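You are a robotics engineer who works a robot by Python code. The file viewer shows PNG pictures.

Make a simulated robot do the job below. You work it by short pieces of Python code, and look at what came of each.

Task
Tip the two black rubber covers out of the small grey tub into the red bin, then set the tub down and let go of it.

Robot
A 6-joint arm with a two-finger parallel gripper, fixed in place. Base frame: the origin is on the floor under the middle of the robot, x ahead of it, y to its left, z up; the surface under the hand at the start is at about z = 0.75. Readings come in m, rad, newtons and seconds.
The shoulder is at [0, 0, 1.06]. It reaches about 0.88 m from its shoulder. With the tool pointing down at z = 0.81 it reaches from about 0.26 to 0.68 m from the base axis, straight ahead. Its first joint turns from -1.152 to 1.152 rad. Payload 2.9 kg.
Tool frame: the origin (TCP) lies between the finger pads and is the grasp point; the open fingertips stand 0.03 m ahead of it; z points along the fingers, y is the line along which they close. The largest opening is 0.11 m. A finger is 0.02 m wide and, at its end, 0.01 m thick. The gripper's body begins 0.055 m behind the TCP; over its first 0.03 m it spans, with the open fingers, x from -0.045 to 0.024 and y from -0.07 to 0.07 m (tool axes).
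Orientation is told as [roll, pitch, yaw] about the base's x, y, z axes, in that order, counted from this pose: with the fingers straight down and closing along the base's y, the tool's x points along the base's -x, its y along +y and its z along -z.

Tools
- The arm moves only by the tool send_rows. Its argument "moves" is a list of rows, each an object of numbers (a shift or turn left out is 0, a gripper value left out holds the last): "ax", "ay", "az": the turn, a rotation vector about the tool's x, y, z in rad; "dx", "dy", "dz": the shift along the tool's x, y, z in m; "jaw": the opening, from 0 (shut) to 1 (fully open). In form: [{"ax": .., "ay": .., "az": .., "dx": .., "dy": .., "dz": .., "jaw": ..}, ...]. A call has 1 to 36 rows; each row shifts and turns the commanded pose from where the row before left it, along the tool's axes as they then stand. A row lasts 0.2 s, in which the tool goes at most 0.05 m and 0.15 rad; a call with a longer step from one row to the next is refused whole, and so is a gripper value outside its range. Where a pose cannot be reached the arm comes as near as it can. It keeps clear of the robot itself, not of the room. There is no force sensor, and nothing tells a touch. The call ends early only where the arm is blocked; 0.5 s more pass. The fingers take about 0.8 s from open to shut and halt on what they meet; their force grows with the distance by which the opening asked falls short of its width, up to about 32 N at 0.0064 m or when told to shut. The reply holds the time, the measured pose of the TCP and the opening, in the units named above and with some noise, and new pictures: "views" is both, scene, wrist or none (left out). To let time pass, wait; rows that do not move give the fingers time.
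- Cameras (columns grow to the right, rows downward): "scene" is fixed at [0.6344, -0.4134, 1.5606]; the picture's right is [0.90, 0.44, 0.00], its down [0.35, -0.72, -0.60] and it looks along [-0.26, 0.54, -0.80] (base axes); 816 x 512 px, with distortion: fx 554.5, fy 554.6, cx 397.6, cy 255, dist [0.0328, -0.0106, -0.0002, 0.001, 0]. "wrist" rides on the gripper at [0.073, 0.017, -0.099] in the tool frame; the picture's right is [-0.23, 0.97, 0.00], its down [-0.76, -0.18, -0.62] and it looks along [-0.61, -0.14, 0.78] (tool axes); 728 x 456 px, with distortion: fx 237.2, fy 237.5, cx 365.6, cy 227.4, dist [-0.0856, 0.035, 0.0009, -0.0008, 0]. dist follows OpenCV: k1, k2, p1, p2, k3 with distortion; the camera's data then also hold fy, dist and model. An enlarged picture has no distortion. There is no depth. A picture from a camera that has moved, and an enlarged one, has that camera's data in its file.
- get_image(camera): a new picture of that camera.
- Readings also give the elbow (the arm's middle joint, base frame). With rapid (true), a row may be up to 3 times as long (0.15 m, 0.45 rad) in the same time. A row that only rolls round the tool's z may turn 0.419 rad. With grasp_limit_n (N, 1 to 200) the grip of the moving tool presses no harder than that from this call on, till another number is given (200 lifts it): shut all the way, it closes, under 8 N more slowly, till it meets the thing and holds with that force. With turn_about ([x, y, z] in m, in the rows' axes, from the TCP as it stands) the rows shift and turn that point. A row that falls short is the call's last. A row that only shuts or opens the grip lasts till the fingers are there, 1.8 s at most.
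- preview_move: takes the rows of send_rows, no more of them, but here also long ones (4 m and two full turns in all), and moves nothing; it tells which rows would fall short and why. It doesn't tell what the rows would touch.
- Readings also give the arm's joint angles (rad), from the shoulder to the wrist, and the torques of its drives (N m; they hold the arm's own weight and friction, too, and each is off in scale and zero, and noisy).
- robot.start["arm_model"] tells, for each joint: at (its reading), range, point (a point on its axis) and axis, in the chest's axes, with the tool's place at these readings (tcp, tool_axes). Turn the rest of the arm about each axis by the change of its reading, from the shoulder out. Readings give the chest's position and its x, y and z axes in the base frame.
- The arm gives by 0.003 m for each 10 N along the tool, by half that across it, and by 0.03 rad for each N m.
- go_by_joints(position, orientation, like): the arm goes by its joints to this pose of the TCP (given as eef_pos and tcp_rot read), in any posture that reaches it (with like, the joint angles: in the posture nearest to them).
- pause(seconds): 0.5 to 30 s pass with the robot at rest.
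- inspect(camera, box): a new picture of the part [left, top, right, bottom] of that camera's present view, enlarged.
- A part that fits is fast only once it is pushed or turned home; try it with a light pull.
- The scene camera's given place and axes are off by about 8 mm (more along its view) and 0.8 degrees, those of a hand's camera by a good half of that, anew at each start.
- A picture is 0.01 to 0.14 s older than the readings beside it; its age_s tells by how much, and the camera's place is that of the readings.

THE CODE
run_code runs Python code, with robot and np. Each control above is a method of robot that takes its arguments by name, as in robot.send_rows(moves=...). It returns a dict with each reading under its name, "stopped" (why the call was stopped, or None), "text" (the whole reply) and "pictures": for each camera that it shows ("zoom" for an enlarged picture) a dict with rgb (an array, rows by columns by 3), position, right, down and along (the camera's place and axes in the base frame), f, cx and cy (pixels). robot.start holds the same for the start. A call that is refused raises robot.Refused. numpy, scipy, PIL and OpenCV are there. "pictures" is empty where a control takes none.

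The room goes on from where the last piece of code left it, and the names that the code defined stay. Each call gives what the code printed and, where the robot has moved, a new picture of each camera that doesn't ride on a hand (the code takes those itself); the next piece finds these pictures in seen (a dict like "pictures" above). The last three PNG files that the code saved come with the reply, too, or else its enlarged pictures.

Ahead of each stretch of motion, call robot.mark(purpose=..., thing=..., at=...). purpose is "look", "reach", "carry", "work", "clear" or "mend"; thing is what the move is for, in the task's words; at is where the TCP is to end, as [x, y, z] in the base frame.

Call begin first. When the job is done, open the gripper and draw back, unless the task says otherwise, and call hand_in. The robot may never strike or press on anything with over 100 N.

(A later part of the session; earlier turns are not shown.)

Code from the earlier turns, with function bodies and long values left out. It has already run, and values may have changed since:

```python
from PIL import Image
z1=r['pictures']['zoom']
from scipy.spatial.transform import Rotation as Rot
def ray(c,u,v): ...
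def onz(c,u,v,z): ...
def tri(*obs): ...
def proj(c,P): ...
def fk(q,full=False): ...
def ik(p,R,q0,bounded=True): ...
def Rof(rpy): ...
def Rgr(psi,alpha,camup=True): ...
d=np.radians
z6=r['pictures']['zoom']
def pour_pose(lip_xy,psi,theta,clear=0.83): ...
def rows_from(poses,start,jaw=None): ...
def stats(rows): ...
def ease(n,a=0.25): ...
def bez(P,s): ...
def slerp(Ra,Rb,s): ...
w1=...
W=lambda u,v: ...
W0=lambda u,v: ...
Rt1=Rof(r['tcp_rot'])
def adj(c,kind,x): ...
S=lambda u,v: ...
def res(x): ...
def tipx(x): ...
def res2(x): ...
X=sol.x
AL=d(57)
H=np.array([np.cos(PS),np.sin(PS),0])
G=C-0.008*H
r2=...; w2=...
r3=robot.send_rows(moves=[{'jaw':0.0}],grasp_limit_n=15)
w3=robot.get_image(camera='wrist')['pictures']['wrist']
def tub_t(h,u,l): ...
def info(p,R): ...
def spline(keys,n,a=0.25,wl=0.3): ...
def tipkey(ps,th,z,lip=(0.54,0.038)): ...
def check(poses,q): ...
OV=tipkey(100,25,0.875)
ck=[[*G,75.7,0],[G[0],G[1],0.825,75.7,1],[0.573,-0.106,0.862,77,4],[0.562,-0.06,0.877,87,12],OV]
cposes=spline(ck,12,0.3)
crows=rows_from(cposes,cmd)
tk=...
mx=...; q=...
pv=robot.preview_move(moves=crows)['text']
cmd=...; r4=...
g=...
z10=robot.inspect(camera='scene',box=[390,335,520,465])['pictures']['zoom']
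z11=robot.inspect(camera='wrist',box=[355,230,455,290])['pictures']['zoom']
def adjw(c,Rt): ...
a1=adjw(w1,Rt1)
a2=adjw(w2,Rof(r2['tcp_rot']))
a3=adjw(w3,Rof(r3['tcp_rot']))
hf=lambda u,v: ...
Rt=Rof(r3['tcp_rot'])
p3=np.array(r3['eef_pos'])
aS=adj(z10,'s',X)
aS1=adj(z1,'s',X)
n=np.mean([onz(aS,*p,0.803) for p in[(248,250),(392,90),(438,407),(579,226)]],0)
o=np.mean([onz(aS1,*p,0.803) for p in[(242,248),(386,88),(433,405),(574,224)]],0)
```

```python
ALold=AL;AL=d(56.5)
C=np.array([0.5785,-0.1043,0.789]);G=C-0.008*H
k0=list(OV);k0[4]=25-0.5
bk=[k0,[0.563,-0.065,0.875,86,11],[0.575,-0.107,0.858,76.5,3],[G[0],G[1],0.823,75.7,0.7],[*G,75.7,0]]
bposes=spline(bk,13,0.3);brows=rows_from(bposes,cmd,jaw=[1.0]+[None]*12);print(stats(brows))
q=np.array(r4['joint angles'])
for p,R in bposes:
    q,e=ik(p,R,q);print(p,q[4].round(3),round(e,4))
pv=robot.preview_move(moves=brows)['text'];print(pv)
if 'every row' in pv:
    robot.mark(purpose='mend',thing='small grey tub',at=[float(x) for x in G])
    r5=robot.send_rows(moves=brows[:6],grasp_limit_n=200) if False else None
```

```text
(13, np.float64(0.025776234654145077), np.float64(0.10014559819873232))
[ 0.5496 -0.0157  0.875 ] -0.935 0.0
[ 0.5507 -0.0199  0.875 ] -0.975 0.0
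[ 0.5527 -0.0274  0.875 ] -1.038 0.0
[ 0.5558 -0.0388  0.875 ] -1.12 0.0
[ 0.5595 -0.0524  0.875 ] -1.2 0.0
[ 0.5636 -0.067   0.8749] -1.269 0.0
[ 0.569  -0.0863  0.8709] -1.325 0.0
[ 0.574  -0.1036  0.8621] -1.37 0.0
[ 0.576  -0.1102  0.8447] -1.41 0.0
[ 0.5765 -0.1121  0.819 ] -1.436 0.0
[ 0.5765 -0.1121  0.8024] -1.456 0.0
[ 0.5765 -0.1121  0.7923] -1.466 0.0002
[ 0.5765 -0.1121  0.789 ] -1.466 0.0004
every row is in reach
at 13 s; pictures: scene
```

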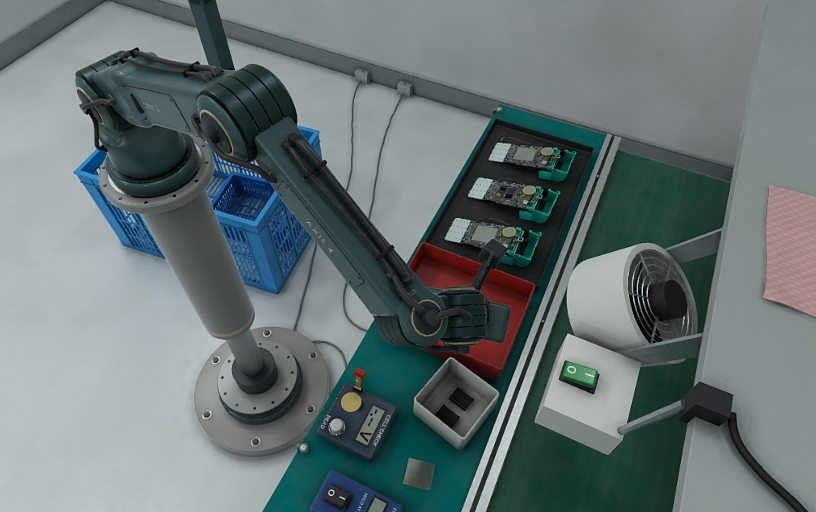

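```python
UP=[0.5758,-0.111,0.85,75.7,2.0]
b1=spline([k0,[0.563,-0.065,0.874,86,11],UP],8,0.3)
robot.mark(purpose='mend',thing='small grey tub',at=[float(x) for x in G])
rows=rows_from(b1,cmd,jaw=[1.0]+[None]*7);print(stats(rows))
r5=robot.send_rows(moves=rows,grasp_limit_n=200);cmd=b1[-1];print(r5['time'],r5['width'],r5['stopped'],r5['eef_pos'])
if r5['width']>0.108 and r5['stopped'] is None:
    b2=spline([UP,[G[0],G[1],0.823,75.7,0.7],[*G,75.7,0]],5,0.35)
    r6=robot.send_rows(moves=rows_from(b2,cmd));cmd=b2[-1];print(r6['time'],r6['width'],r6['stopped'],r6['eef_pos'],r6['tcp_rot'])
    if r6['stopped'] is None and np.linalg.norm(np.array(r6['eef_pos'])-G)<0.003:
        r7=robot.send_rows(moves=[{'jaw':0.0}]);print(r7['text'])
    w6=robot.get_image(camera='wrist')['pictures']['wrist']
    Image.fromarray(w6['rgb'][90:300,190:570]).resize((1520,840),Image.LANCZOS).save('w6c.png')
    z=robot.inspect(camera='scene',box=[340,320,520,470])['pictures']['zoom'];Image.fromarray(z['rgb']).save('zs.png')
```

```text
(8, np.float64(0.02270250294547723), np.float64(0.10205070982431434))
15.3 0.1094 None [0.5762, -0.1118, 0.8509]
16.7 0.1094 None [0.5757, -0.1116, 0.7903] [0.001, 0.988, -1.822]
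time: 18.0
eef_pos: [0.5773, -0.1112, 0.7902]
tcp_rot: [0.001, 0.988, -1.822]
width: 0.0895
joint angles: [0.574, 1.593, 0.0, 0.574, -1.454, 0.646, 2.407]
joint torques: [-0.84, -16.1, 1.42, -4.13, -1.0, -0.85, 0.12]
elbow: [0.3074, -0.2008, 1.0202]
joints allow a turn about the tool's z of: [0.524, -5.411]
chest position: [-0.0005, -0.0003, 1.0601]
chest axes: [[1.0, 0.0, 0.0], [0.0, 1.0, 0.0], [0.0, 0.0, 1.0]]
at 18 s; pictures: scene, w6c.png, zs.png
```

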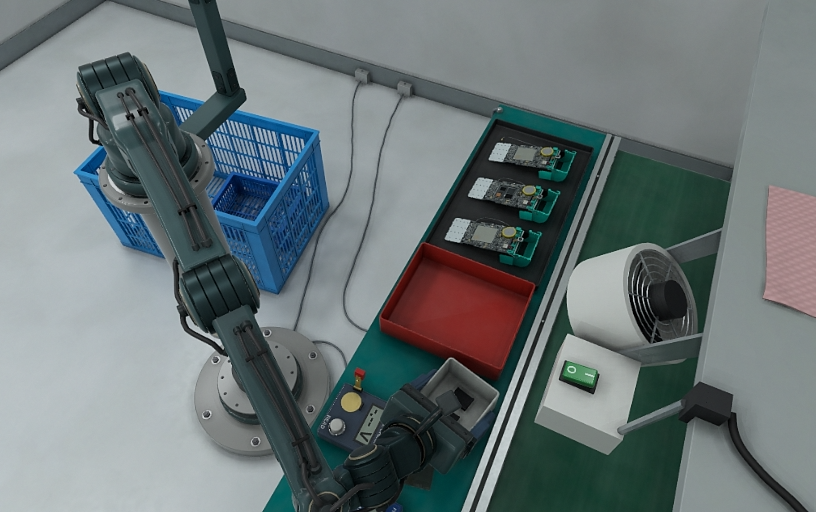

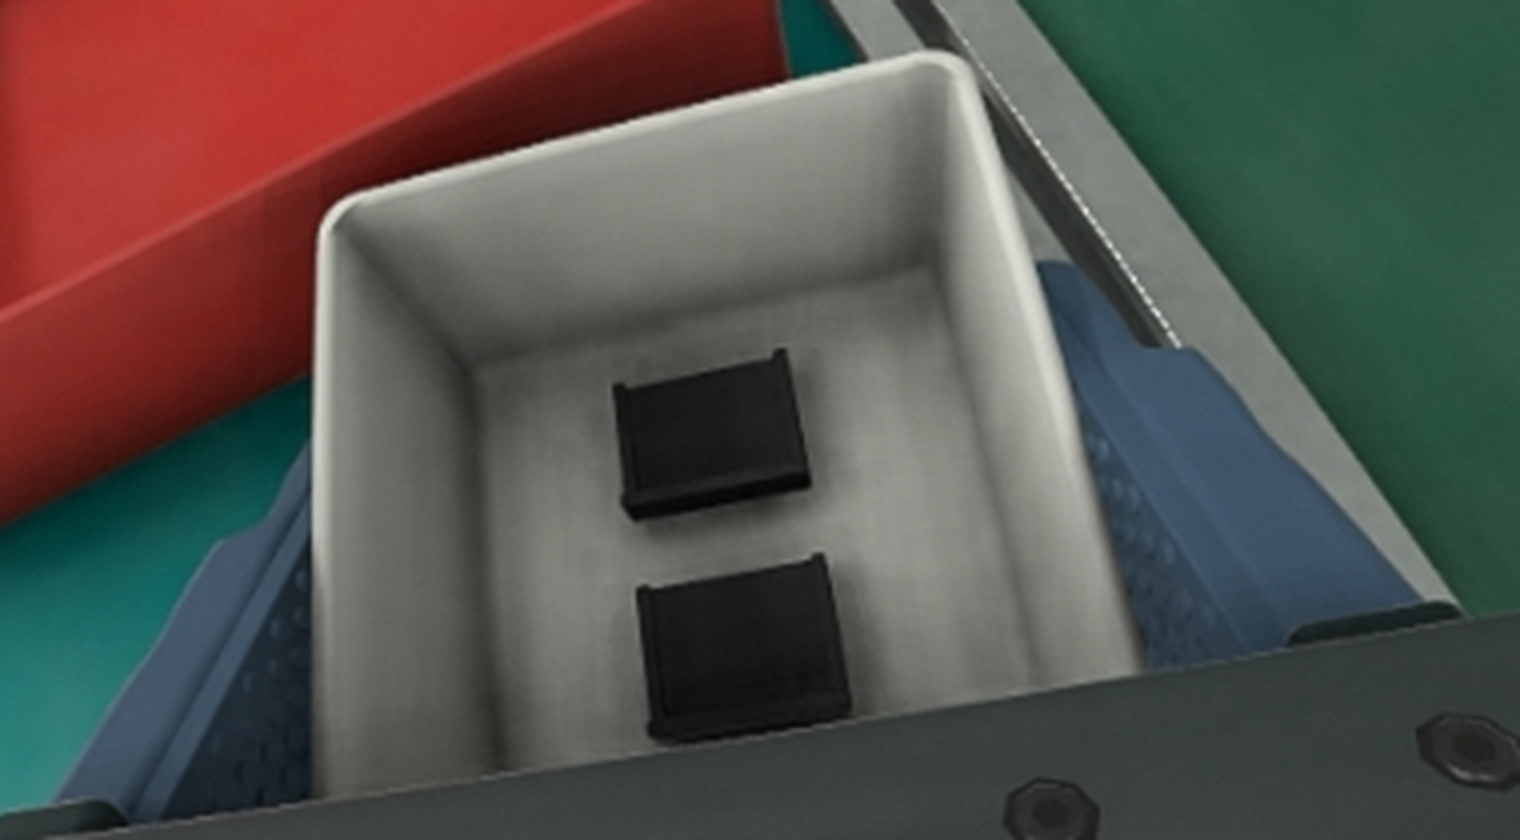

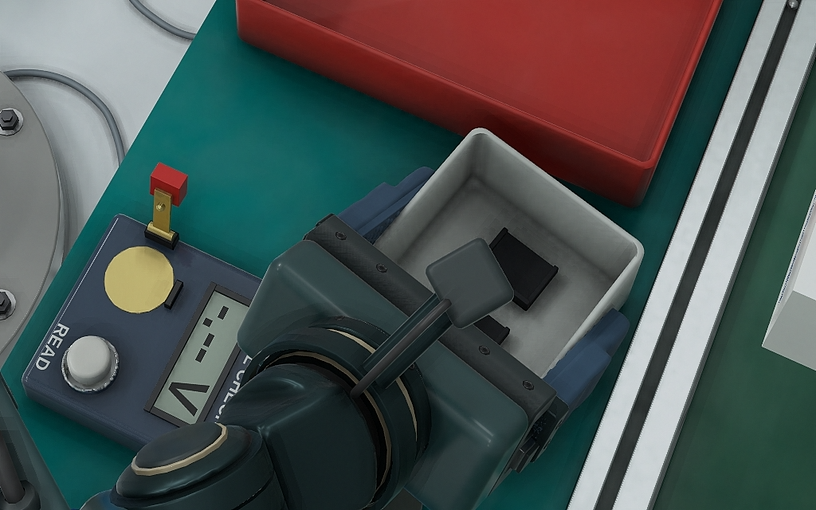

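```python
L1=[G[0],G[1],0.809,75.7,0.4]
l1=spline([[*G,75.7,0],L1],3,0.4)
robot.mark(purpose='carry',thing='small grey tub',at=[float(x) for x in OV[:3]])
r8=robot.send_rows(moves=rows_from(l1,cmd));cmd=l1[-1];print(r8['text'])
w7=robot.get_image(camera='wrist')['pictures']['wrist']
Image.fromarray(w7['rgb'][90:300,190:570]).resize((1520,840),Image.LANCZOS).save('w7c.png')
z=robot.inspect(camera='scene',box=[340,320,520,470])['pictures']['zoom'];Image.fromarray(z['rgb']).save('zs.png')
```

```text
time: 19.1
eef_pos: [0.576, -0.1132, 0.809]
tcp_rot: [-0.002, 0.977, -1.819]
width: 0.0895
joint angles: [0.572, 1.532, 0.0, 0.641, -1.447, 0.66, 2.398]
joint torques: [-1.06, -16.64, 1.7, -4.03, -0.91, -0.9, 0.08]
elbow: [0.3075, -0.1987, 1.0443]
joints allow a turn about the tool's z of: [0.524, -5.411]
chest position: [-0.0005, -0.0003, 1.0601]
chest axes: [[1.0, 0.0, 0.0], [0.0, 1.0, 0.0], [0.0, 0.0, 1.0]]
at 19 s; pictures: scene, w7c.png, zs.png
```

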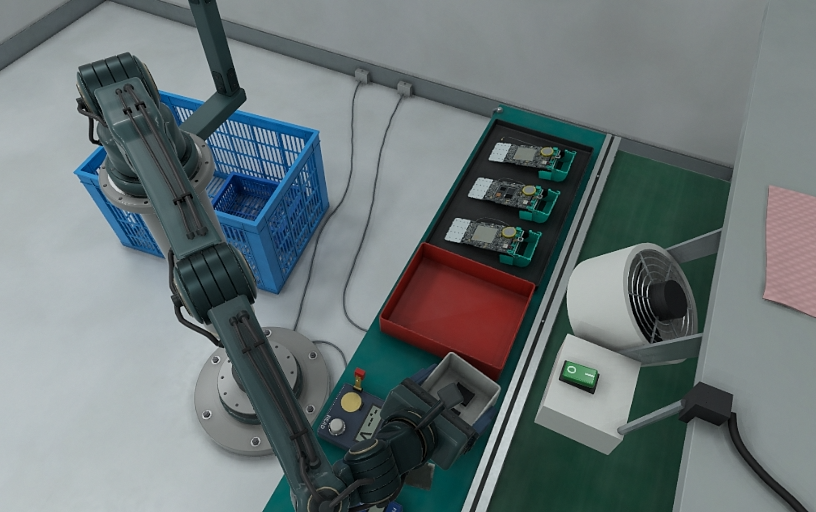

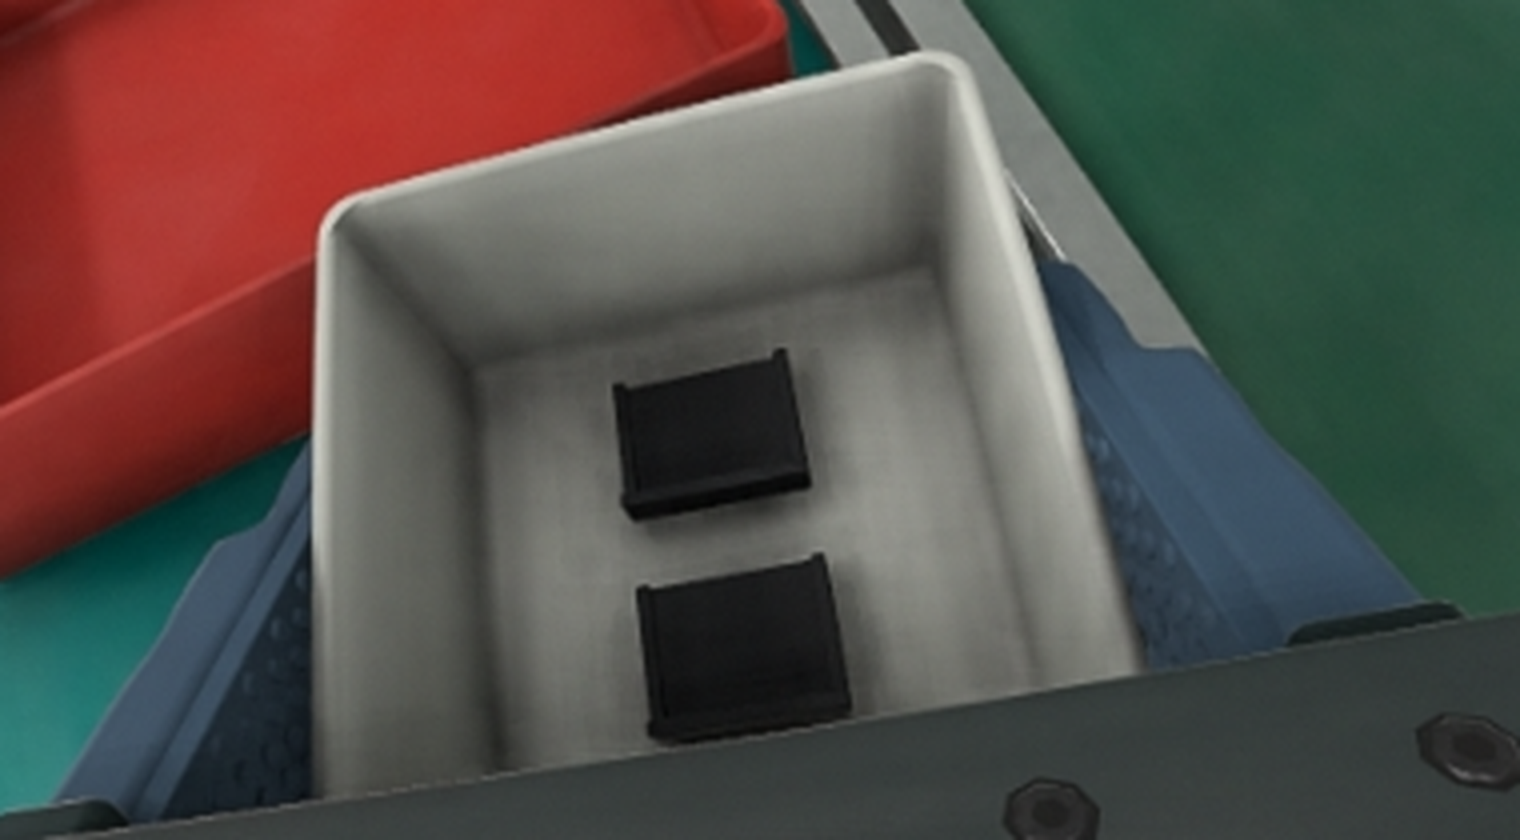

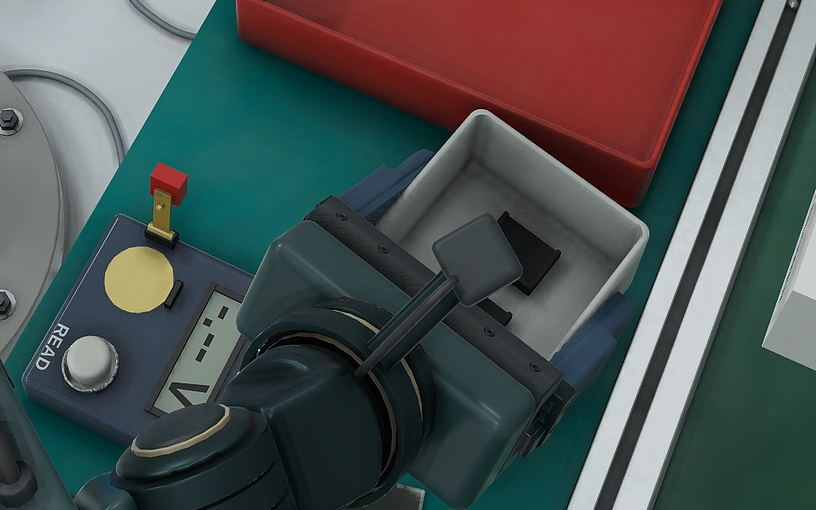

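```python
TUB=np.array([tub_t(h,u,l) for h in(-0.037,0.053) for u in(-0.038,0.012) for l in(-0.045,0.045)]);LIP=tub_t(0.053,0.012,0)
OV=tipkey(100,25,0.875)
ck=[L1,[G[0],G[1],0.832,75.7,1.2],[0.574,-0.105,0.862,77,4],[0.562,-0.06,0.877,87,12],OV]
cposes=spline(ck,11,0.3);crows=rows_from(cposes,cmd);print(stats(crows))
q=check(cposes,np.array(r8['joint angles']))
pv=robot.preview_move(moves=crows)['text'];print(pv)
if 'every row' in pv:
    robot.mark(purpose='carry',thing='small grey tub',at=[float(x) for x in OV[:3]])
    r9=robot.send_rows(moves=crows);print(r9['text']);cmd=cposes[-1]
    w8=robot.get_image(camera='wrist')['pictures']['wrist']
    Image.fromarray(w8['rgb']).resize((1456,912),Image.LANCZOS).save('w8.png')
```

```text
(11, np.float64(0.02317389062072829), np.float64(0.10229151299466051))
[ 0.5765 -0.1121  0.8133] [ 0.57  1.52  0.    0.66 -1.44  0.65  2.39] 0.0 tubmin 0.775 cam 0.909 lip [ 0.5896 -0.0606  0.8249]
[ 0.5765 -0.1121  0.8261] [ 0.57  1.47  0.    0.71 -1.43  0.66  2.38] 0.0 tubmin 0.787 cam 0.922 lip [ 0.5897 -0.0605  0.8372]
[ 0.5757 -0.1098  0.8491] [ 0.56  1.39  0.    0.8  -1.4   0.67  2.35] 0.0 tubmin 0.809 cam 0.946 lip [ 0.5885 -0.0579  0.8589]
[ 0.5723 -0.0993  0.8666] [ 0.54  1.31  0.    0.9  -1.35  0.71  2.3 ] 0.0 tubmin 0.824 cam 0.966 lip [ 0.5834 -0.0465  0.8737]
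[ 0.5669 -0.0789  0.8743] [ 0.49  1.25  0.    0.96 -1.3   0.77  2.24] 0.0 tubmin 0.829 cam 0.975 lip [ 0.5739 -0.0251  0.8782]
[ 0.5617 -0.059   0.877 ] [ 0.44  1.21  0.    1.02 -1.24  0.82  2.17] 0.0 tubmin 0.829 cam 0.979 lip [ 0.5644 -0.0048  0.8775]
[ 0.5576 -0.0439  0.8769] [ 0.4   1.17  0.    1.07 -1.16  0.86  2.09] 0.0 tubmin 0.826 cam 0.980 lip [0.5565 0.0104 0.874 ]
[ 0.5537 -0.0301  0.8766] [ 0.35  1.13  0.    1.12 -1.06  0.9   1.99] 0.0 tubmin 0.823 cam 0.980 lip [0.549  0.0237 0.8701]
[ 0.5511 -0.0208  0.8759] [ 0.32  1.1   0.    1.16 -0.98  0.92  1.91] 0.0 tubmin 0.820 cam 0.979 lip [0.5438 0.0322 0.8666]
[ 0.5497 -0.0159  0.8753] [ 0.29  1.08  0.    1.19 -0.92  0.93  1.86] 0.0 tubmin 0.819 cam 0.979 lip [0.5409 0.0366 0.8643]
[ 0.5492 -0.0143  0.875 ] [ 0.29  1.07  0.    1.19 -0.9   0.93  1.84] 0.0 tubmin 0.818 cam 0.978 lip [0.54   0.038  0.8635]
every row is in reach
time: 21.6
eef_pos: [0.5487, -0.0151, 0.8741]
tcp_rot: [-0.004, 0.551, -1.394]
width: 0.0895
joint angles: [0.286, 1.079, 0.0, 1.185, -0.915, 0.939, 1.847]
joint torques: [-1.14, -15.85, 1.48, -3.94, -0.7, -0.16, 0.09]
elbow: [0.3264, -0.0957, 1.2088]
joints allow a turn about the tool's z of: [1.047, -4.712]
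chest position: [-0.0005, -0.0003, 1.0601]
chest axes: [[1.0, 0.0, 0.0], [0.0, 1.0, 0.0], [0.0, 0.0, 1.0]]
at 22 s; pictures: scene, w8.png
```

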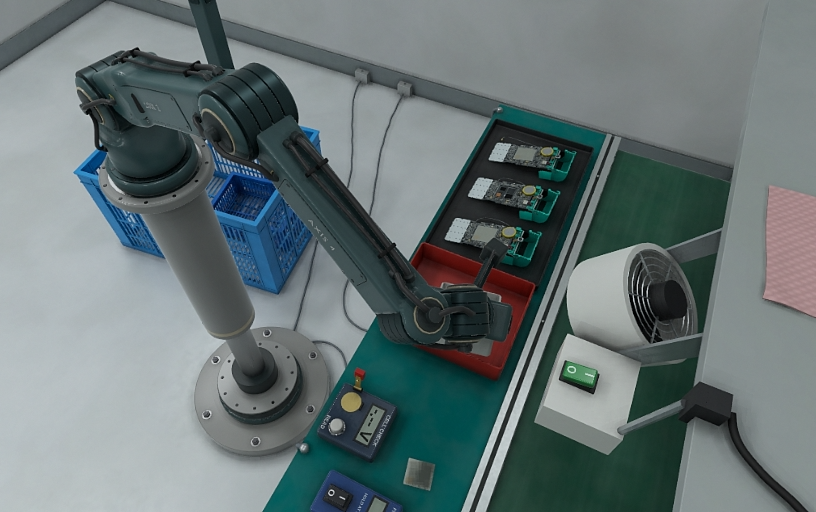

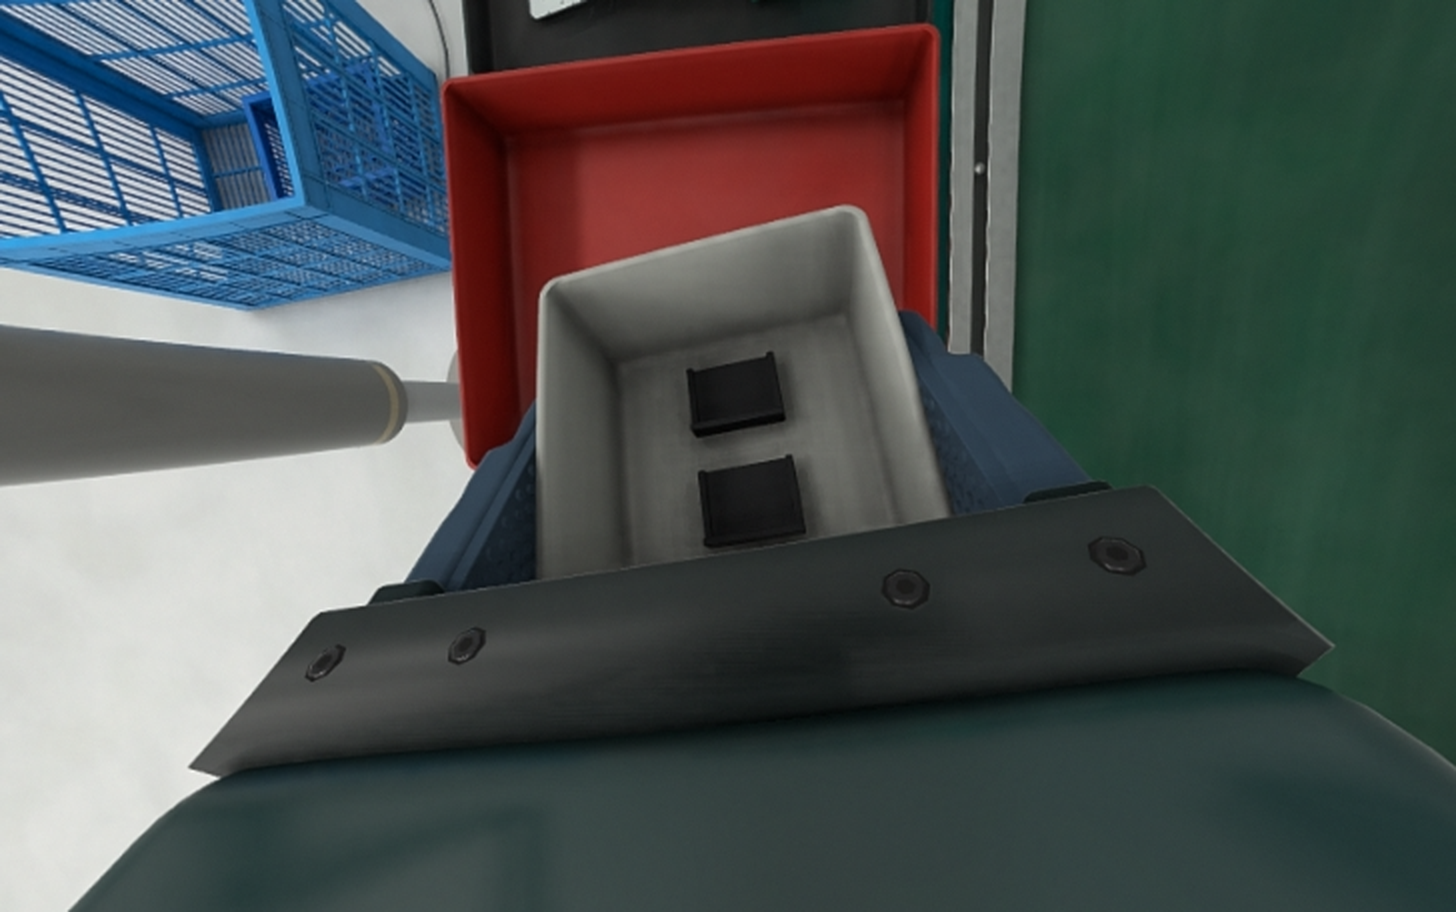

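```python
TE=tipkey(140,133,0.900)
tk=[OV,tipkey(122,60,0.878),tipkey(135,90,0.872),tipkey(140,110,0.873),tipkey(140,123,0.884),TE]
tposes=spline(tk,20);trows=rows_from(tposes,cmd);print(stats(trows))
q=check(tposes,np.array(r9['joint angles']))
pv=robot.preview_move(moves=trows)['text'];print(pv)
if 'every row' in pv:
    robot.mark(purpose='work',thing='tip the two black rubber covers out of the small grey tub into the red bin',at=[float(x) for x in TE[:3]])
    r10=robot.send_rows(moves=trows);print(r10['text']);cmd=tposes[-1]
    w9=robot.get_image(camera='wrist')['pictures']['wrist']
    Image.fromarray(w9['rgb']).resize((1456,912),Image.LANCZOS).save('w9.png')
    z=robot.inspect(camera='scene',box=[360,210,560,390])['pictures']['zoom'];Image.fromarray(z['rgb']).save('zs.png')
```

```text
(20, np.float64(0.009415307631417022), np.float64(0.13832360232087162))
[ 0.5497 -0.014   0.8752] [ 0.28  1.07  0.    1.19 -0.89  0.94  1.83] 0.0 tubmin 0.818 cam 0.978 lip [0.54   0.0381 0.8631]
[ 0.5509 -0.013   0.8756] [ 0.27  1.06  0.    1.2  -0.84  0.96  1.79] 0.0 tubmin 0.817 cam 0.978 lip [0.5401 0.0384 0.8618]
[ 0.5528 -0.0113  0.8763] [ 0.24  1.04  0.    1.21 -0.76  0.98  1.71] 0.0 tubmin 0.817 cam 0.978 lip [0.5402 0.0388 0.8595]
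[ 0.555  -0.0088  0.877 ] [ 0.2   1.01  0.    1.23 -0.62  0.99  1.58] 0.0 tubmin 0.815 cam 0.976 lip [0.5401 0.0391 0.8561]
[ 0.5571 -0.0053  0.8776] [ 0.14  0.98  0.    1.27 -0.43  0.98  1.41] 0.0 tubmin 0.814 cam 0.972 lip [0.5398 0.0392 0.8517]
[ 0.5586 -0.0012  0.8779] [ 0.07  0.94  0.    1.32 -0.22  0.94  1.23] 0.0 tubmin 0.813 cam 0.966 lip [0.5396 0.039  0.8466]
[0.5594 0.0032 0.878 ] [ 0.01  0.91  0.    1.38 -0.04  0.87  1.08] 0.0 tubmin 0.813 cam 0.958 lip [0.5397 0.0385 0.8417]
[0.5595 0.0078 0.8779] [-0.05  0.88  0.    1.44  0.11  0.77  0.97] 0.0 tubmin 0.813 cam 0.949 lip [0.5401 0.0379 0.837 ]
[0.5582 0.013  0.8767] [-0.11  0.86  0.    1.51  0.23  0.65  0.9 ] 0.0 tubmin 0.814 cam 0.936 lip [0.5401 0.0376 0.8318]
[0.5554 0.0187 0.8747] [-0.17  0.85  0.    1.59  0.34  0.51  0.86] 0.0 tubmin 0.814 cam 0.921 lip [0.5397 0.0377 0.8263]
[0.552  0.0244 0.8728] [-0.23  0.84  0.    1.67  0.43  0.36  0.85] 0.0 tubmin 0.816 cam 0.905 lip [0.5396 0.0379 0.8216]
[0.5483 0.0298 0.872 ] [-0.29  0.85  0.    1.74  0.53  0.22  0.87] 0.0 tubmin 0.819 cam 0.888 lip [0.5401 0.038  0.8189]
[0.5436 0.0348 0.8722] [-0.35  0.86  0.    1.81  0.63  0.07  0.91] 0.0 tubmin 0.818 cam 0.872 lip [0.5402 0.0379 0.818 ]
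[0.5379 0.0397 0.8726] [-0.41  0.89  0.    1.87  0.75 -0.06  0.99] 0.0 tubmin 0.818 cam 0.855 lip [0.54   0.0379 0.8183]
[0.5324 0.0445 0.8743] [-0.47  0.94  0.    1.9   0.89 -0.15  1.09] 0.0 tubmin 0.821 cam 0.839 lip [0.54   0.038  0.8209]
[0.5274 0.0486 0.8811] [-0.52  0.99  0.    1.91  1.04 -0.19  1.19] 0.0 tubmin 0.829 cam 0.830 lip [0.54   0.038  0.8293]
[0.5236 0.0517 0.8878] [-0.56  1.03  0.    1.91  1.15 -0.21  1.27] 0.0 tubmin 0.838 cam 0.824 lip [0.54   0.038  0.8379]
[0.521  0.0539 0.8942] [-0.58  1.06  0.    1.91  1.23 -0.22  1.32] 0.0 tubmin 0.846 cam 0.822 lip [0.54   0.038  0.8458]
[0.5195 0.0552 0.8985] [-0.59  1.07  0.    1.91  1.27 -0.23  1.34] 0.0 tubmin 0.851 cam 0.821 lip [0.54   0.038  0.8512]
[0.519  0.0556 0.9   ] [-0.6   1.08  0.    1.91  1.29 -0.23  1.35] 0.0 tubmin 0.853 cam 0.821 lip [0.54   0.038  0.8531]
every row is in reach
time: 26.1
eef_pos: [0.5198, 0.0575, 0.9005]
tcp_rot: [-0.003, -1.336, -0.696]
width: 0.0895
joint angles: [-0.602, 1.079, 0.0, 1.908, 1.292, -0.223, 1.353]
joint torques: [-1.09, -12.3, 1.83, -1.9, 1.75, -0.48, 0.21]
elbow: [0.2788, 0.1888, 1.2093]
joints allow a turn about the tool's z of: [1.571, -4.363]
chest position: [-0.0005, -0.0003, 1.0601]
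chest axes: [[1.0, 0.0, 0.0], [0.0, 1.0, 0.0], [0.0, 0.0, 1.0]]
at 27 s; pictures: scene, w9.png, zs.png
```

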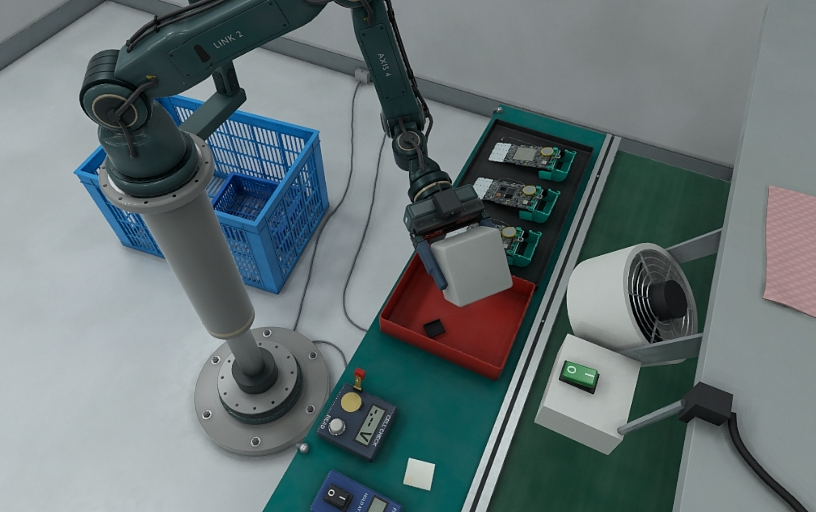

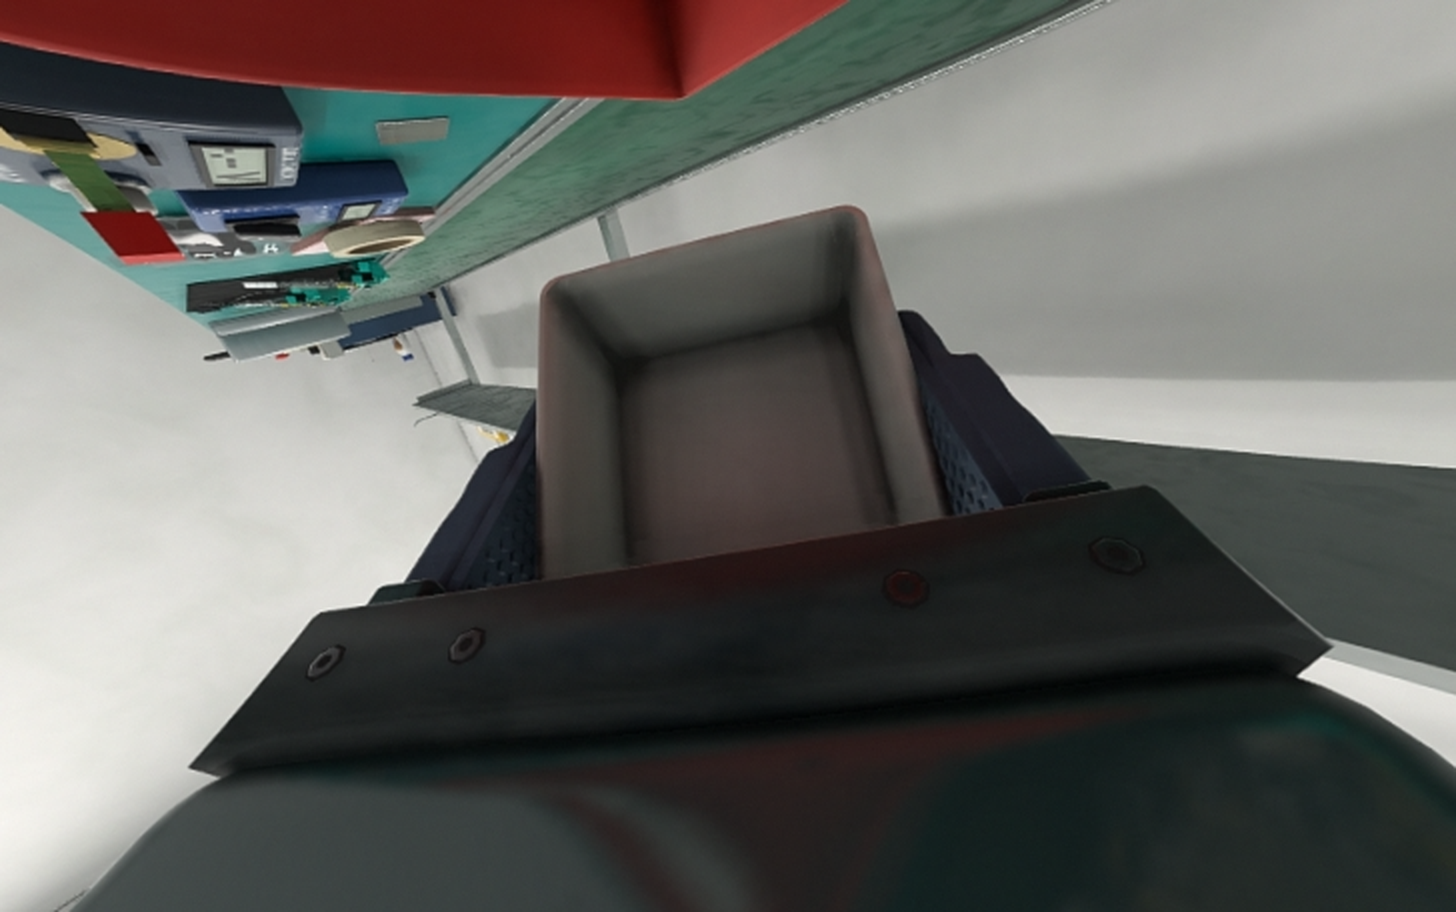

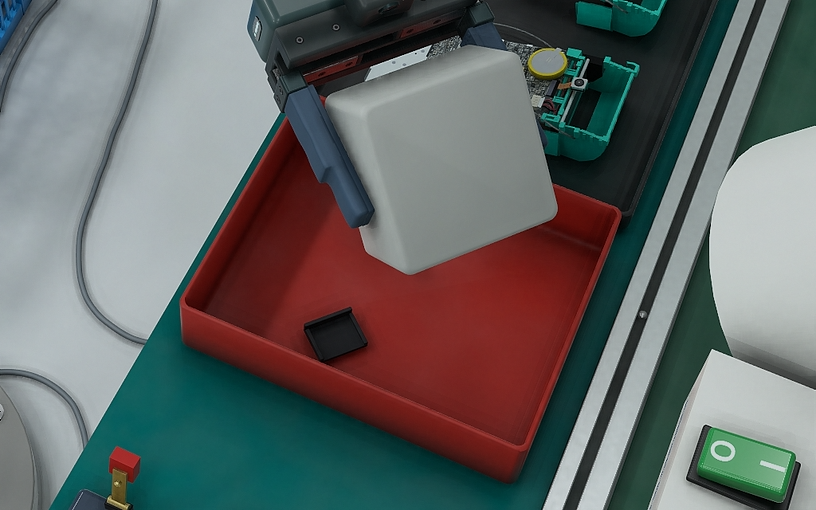

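```python
SD=[G[0]-0.001,G[1],0.7893,75.7,0]
rk=[TE,[0.527,0.043,0.89,136,112],[0.538,0.015,0.887,124,80],[0.552,-0.025,0.884,106,45],[0.566,-0.075,0.877,85,15],[0.574,-0.107,0.857,76.5,3.5],[SD[0],SD[1],0.822,75.7,0.8],SD]
rposes=spline(rk,29,0.2,wl=0.22);rrows=rows_from(rposes,cmd);print(stats(rrows))
q=check(rposes,np.array(r10['joint angles']))
pv=robot.preview_move(moves=rrows)['text'];print(pv)
```

```text
(29, np.float64(0.02296300381204957), np.float64(0.13884449481735311))
[0.5193 0.0553 0.8996] [-0.6   1.07  0.    1.91  1.28 -0.22  1.34] 0.0 tubmin 0.852 cam 0.822 lip [0.5398 0.038  0.8524]
[0.52   0.0544 0.8985] [-0.59  1.05  0.    1.91  1.24 -0.21  1.32] 0.0 tubmin 0.850 cam 0.825 lip [0.5393 0.0379 0.8504]
[0.5212 0.0527 0.8967] [-0.57  1.03  0.    1.91  1.18 -0.2   1.28] 0.0 tubmin 0.847 cam 0.829 lip [0.5384 0.0378 0.8473]
[0.5228 0.0503 0.8943] [-0.55  0.99  0.    1.91  1.1  -0.17  1.23] 0.0 tubmin 0.843 cam 0.836 lip [0.5371 0.0377 0.8434]
[0.5248 0.047  0.8917] [-0.52  0.94  0.    1.9   1.   -0.12  1.16] 0.0 tubmin 0.839 cam 0.846 lip [0.5353 0.0374 0.8393]
[0.5272 0.0427 0.8899] [-0.47  0.9   0.    1.88  0.89 -0.04  1.09] 0.0 tubmin 0.836 cam 0.859 lip [0.5331 0.0369 0.8362]
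[0.5295 0.0376 0.889 ] [-0.42  0.86  0.    1.85  0.78  0.05  1.03] 0.0 tubmin 0.835 cam 0.873 lip [0.5309 0.0362 0.8347]
[0.5318 0.032  0.8884] [-0.37  0.83  0.    1.81  0.68  0.16  0.98] 0.0 tubmin 0.834 cam 0.888 lip [0.5289 0.0353 0.8342]
[0.534  0.0261 0.8879] [-0.32  0.81  0.    1.76  0.59  0.27  0.96] 0.0 tubmin 0.835 cam 0.902 lip [0.5273 0.0343 0.8346]
[0.5362 0.0199 0.8874] [-0.26  0.81  0.    1.71  0.5   0.39  0.95] 0.0 tubmin 0.831 cam 0.915 lip [0.5264 0.0333 0.8356]
[0.5385 0.0136 0.8869] [-0.2   0.81  0.    1.65  0.41  0.5   0.96] 0.0 tubmin 0.827 cam 0.928 lip [0.5263 0.0322 0.8373]
[0.5409 0.0071 0.8864] [-0.14  0.81  0.    1.59  0.31  0.6   0.99] 0.0 tubmin 0.824 cam 0.939 lip [0.5269 0.0309 0.8396]
[0.5434 0.0003 0.8859] [-0.08  0.83  0.    1.54  0.2   0.7   1.04] 0.0 tubmin 0.822 cam 0.950 lip [0.5284 0.0293 0.8425]
[ 0.5459 -0.0068  0.8854] [-0.01  0.85  0.    1.48  0.07  0.79  1.11] 0.0 tubmin 0.820 cam 0.959 lip [0.5307 0.0272 0.8459]
[ 0.5485 -0.0142  0.8849] [ 0.05  0.88  0.    1.43 -0.08  0.86  1.21] 0.0 tubmin 0.820 cam 0.967 lip [0.5338 0.0244 0.8496]
[ 0.5511 -0.022   0.8843] [ 0.12  0.91  0.    1.37 -0.25  0.92  1.34] 0.0 tubmin 0.820 cam 0.973 lip [0.5377 0.0207 0.8535]
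[ 0.5536 -0.0303  0.8835] [ 0.19  0.95  0.    1.31 -0.43  0.95  1.49] 0.0 tubmin 0.820 cam 0.978 lip [0.5424 0.0162 0.8576]
[ 0.5561 -0.0387  0.8827] [ 0.25  1.    0.    1.25 -0.62  0.96  1.65] 0.0 tubmin 0.821 cam 0.982 lip [0.5476 0.0107 0.8618]
[ 0.5587 -0.0477  0.8817] [ 0.31  1.05  0.    1.19 -0.8   0.95  1.81] 0.0 tubmin 0.822 cam 0.984 lip [0.5535 0.0041 0.866 ]
[ 0.5613 -0.0574  0.8803] [ 0.37  1.1   0.    1.12 -0.96  0.92  1.96] 0.0 tubmin 0.824 cam 0.984 lip [ 0.5599 -0.0041  0.8698]
[ 0.5642 -0.0683  0.8784] [ 0.42  1.16  0.    1.06 -1.1   0.87  2.09] 0.0 tubmin 0.826 cam 0.982 lip [ 0.5668 -0.0143  0.8732]
[ 0.5677 -0.0818  0.875 ] [ 0.48  1.22  0.    1.   -1.22  0.8   2.2 ] 0.0 tubmin 0.827 cam 0.977 lip [ 0.5744 -0.0279  0.8754]
[ 0.5723 -0.1002  0.8652] [ 0.54  1.3   0.    0.91 -1.33  0.72  2.29] 0.0 tubmin 0.822 cam 0.965 lip [ 0.5835 -0.0475  0.8715]
[ 0.5746 -0.1091  0.8496] [ 0.56  1.38  0.    0.82 -1.39  0.67  2.34] 0.0 tubmin 0.809 cam 0.947 lip [ 0.5874 -0.0571  0.8593]
[ 0.5755 -0.1119  0.8268] [ 0.57  1.46  0.    0.73 -1.42  0.66  2.36] 0.0 tubmin 0.788 cam 0.923 lip [ 0.5886 -0.0604  0.8379]
[ 0.5755 -0.1121  0.8103] [ 0.57  1.52  0.    0.67 -1.44  0.65  2.38] 0.0 tubmin 0.772 cam 0.906 lip [ 0.5886 -0.0606  0.822 ]
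[ 0.5755 -0.1121  0.7987] [ 0.57  1.56  0.    0.61 -1.45  0.65  2.4 ] 0.0 tubmin 0.761 cam 0.894 lip [ 0.5886 -0.0607  0.8106]
[ 0.5755 -0.1121  0.7916] [ 0.58  1.59  0.    0.57 -1.46  0.65  2.41] 0.0 tubmin 0.754 cam 0.887 lip [ 0.5886 -0.0607  0.8036]
[ 0.5755 -0.1121  0.7893] [ 0.58  1.6   0.    0.55 -1.47  0.65  2.42] 0.0 tubmin 0.751 cam 0.885 lip [ 0.5886 -0.0607  0.8013]
every row is in reach
at 27 s; pictures: scene
```

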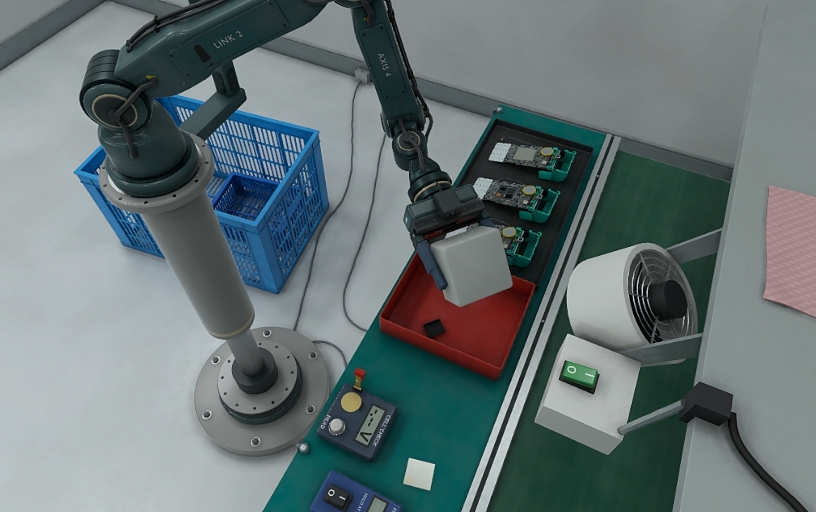

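```python
robot.mark(purpose='carry',thing='small grey tub',at=[float(x) for x in SD[:3]])
r11=robot.send_rows(moves=rrows);print(r11['text']);cmd=rposes[-1]
w10=robot.get_image(camera='wrist')['pictures']['wrist']
Image.fromarray(w10['rgb']).resize((1456,912),Image.LANCZOS).save('w10.png')
z=robot.inspect(camera='scene',box=[340,220,560,470])['pictures']['zoom'];Image.fromarray(z['rgb']).save('zs.png')
z=robot.inspect(camera='scene',box=[340,320,520,470])['pictures']['zoom'];Image.fromarray(z['rgb']).save('zs2.png')
```

```text
time: 32.9
eef_pos: [0.575, -0.1126, 0.7892]
tcp_rot: [0.003, 0.988, -1.819]
width: 0.0895
joint angles: [0.576, 1.602, 0.0, 0.557, -1.466, 0.651, 2.417]
joint torques: [-1.16, -15.01, 1.71, -3.29, -0.78, -0.38, 0.14]
elbow: [0.3033, -0.1996, 1.0223]
joints allow a turn about the tool's z of: [0.524, -5.411]
chest position: [-0.0005, -0.0003, 1.0601]
chest axes: [[1.0, 0.0, 0.0], [0.0, 1.0, 0.0], [0.0, 0.0, 1.0]]
at 33 s; pictures: scene, w10.png, zs.png, zs2.png
```

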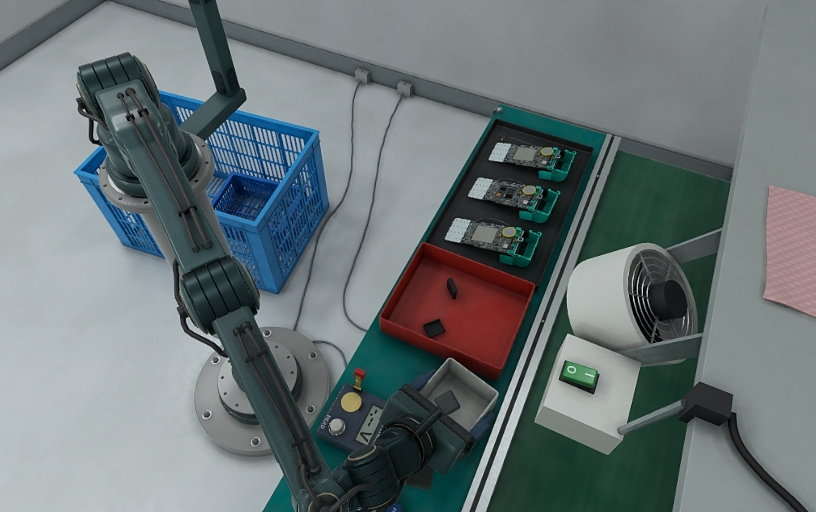

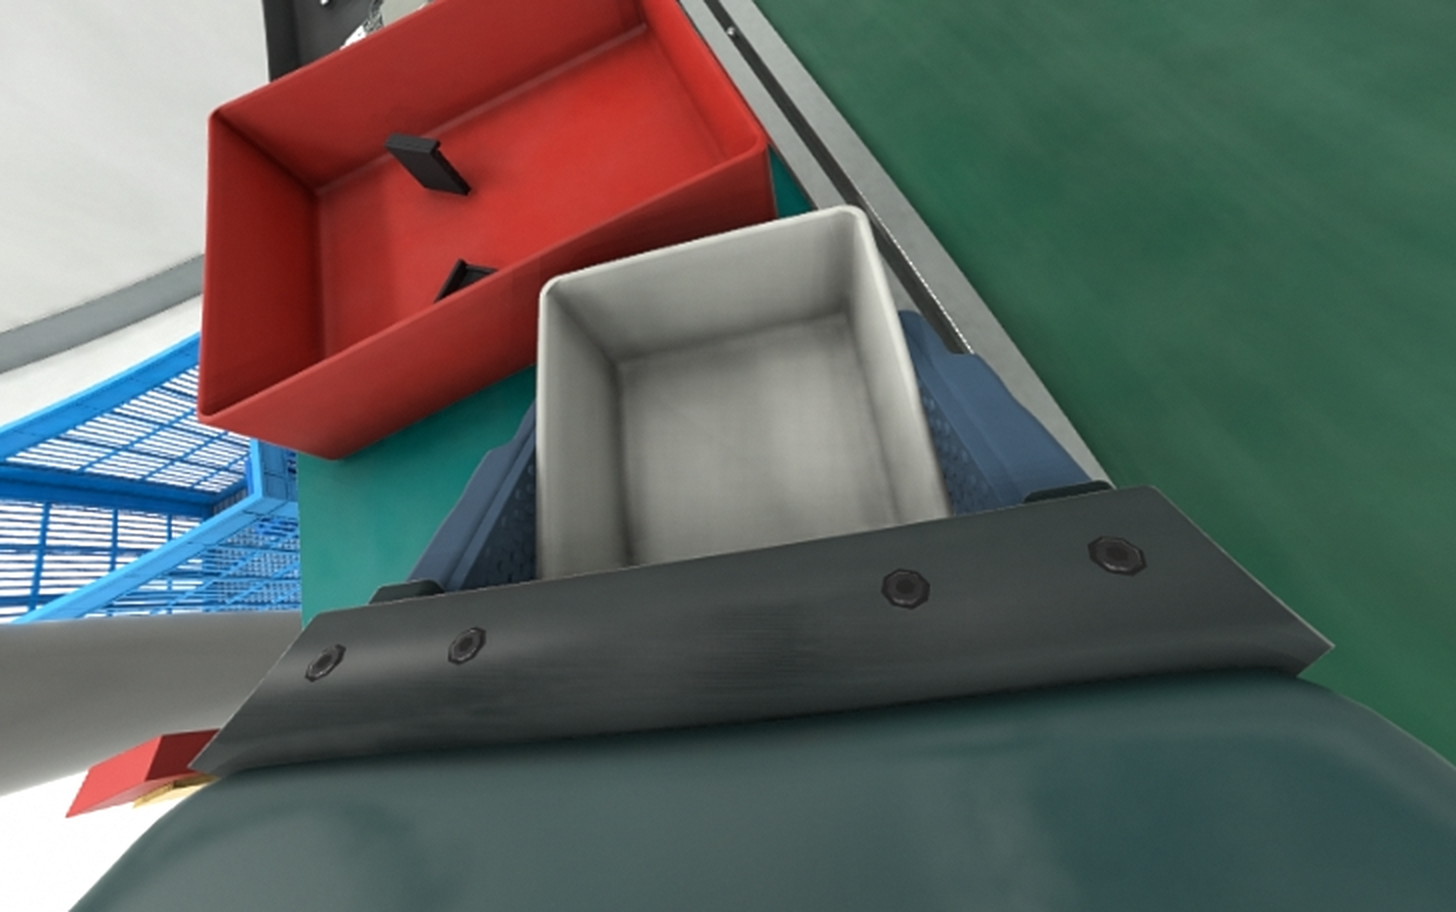

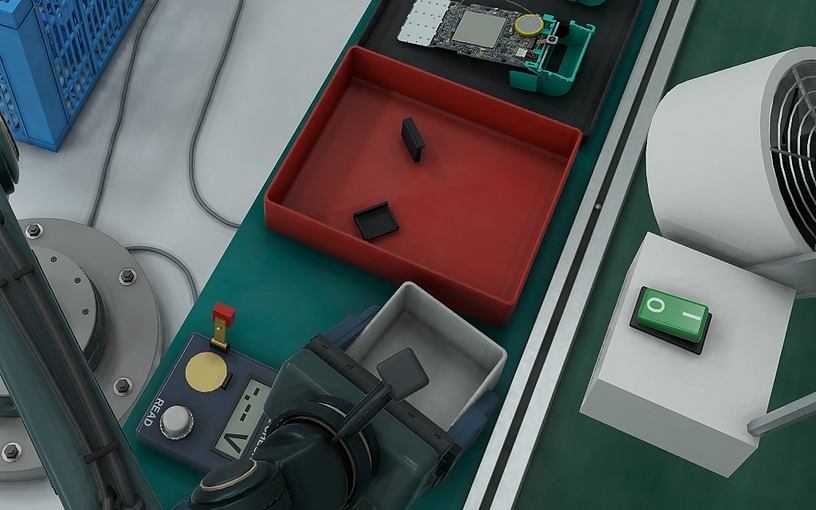

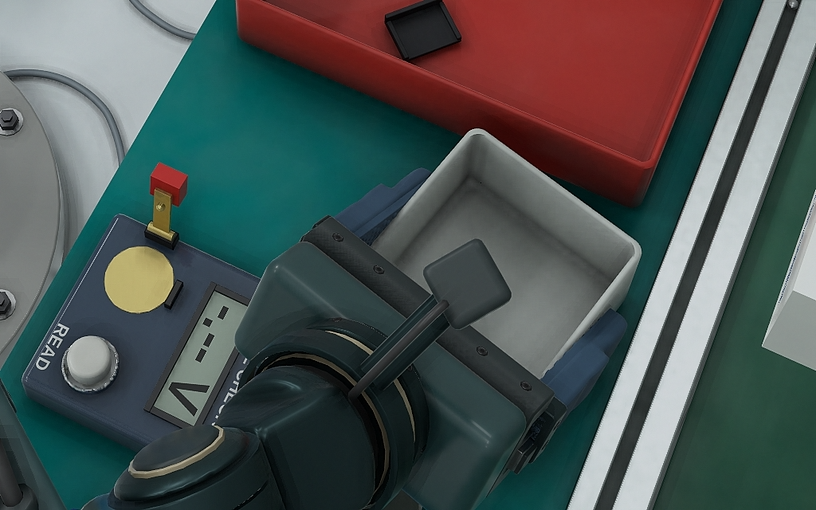

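```python
EN=[0.545,-0.135,0.92,75.7,14]
eposes=spline([SD,[SD[0]-0.001,SD[1]-0.004,0.835,75.7,2],EN],7,0.3);erows=rows_from(eposes,cmd);print(stats(erows))
pv=robot.preview_move(moves=erows)['text'];print(pv)
robot.mark(purpose='clear',thing='small grey tub',at=[float(x) for x in EN[:3]])
r12=robot.send_rows(moves=[{'jaw':1.0}]);print(r12['width'])
if r12['width']>0.106 and 'every row' in pv:
    r13=robot.send_rows(moves=erows);cmd=eposes[-1];print(r13['text'])
w11=robot.get_image(camera='wrist')['pictures']['wrist']
Image.fromarray(w11['rgb']).resize((1456,912),Image.LANCZOS).save('w11.png')
z=robot.inspect(camera='scene',box=[300,220,640,512])['pictures']['zoom'];Image.fromarray(z['rgb']).save('zs.png')
```

```text
(7, np.float64(0.028534367901699498), np.float64(0.06862433760961377))
every row is in reach
0.1099
time: 35.5
eef_pos: [0.547, -0.1362, 0.9235]
tcp_rot: [0.001, 0.738, -1.821]
width: 0.1099
joint angles: [0.576, 1.07, 0.0, 1.133, -1.182, 0.81, 2.197]
joint torques: [-1.01, -14.41, 1.86, -4.28, -0.81, -0.47, 0.1]
elbow: [0.2841, -0.1824, 1.2104]
joints allow a turn about the tool's z of: [0.698, -5.061]
chest position: [-0.0005, -0.0003, 1.0601]
chest axes: [[1.0, 0.0, 0.0], [0.0, 1.0, 0.0], [0.0, 0.0, 1.0]]
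at 36 s; pictures: scene, w11.png, zs.png
```

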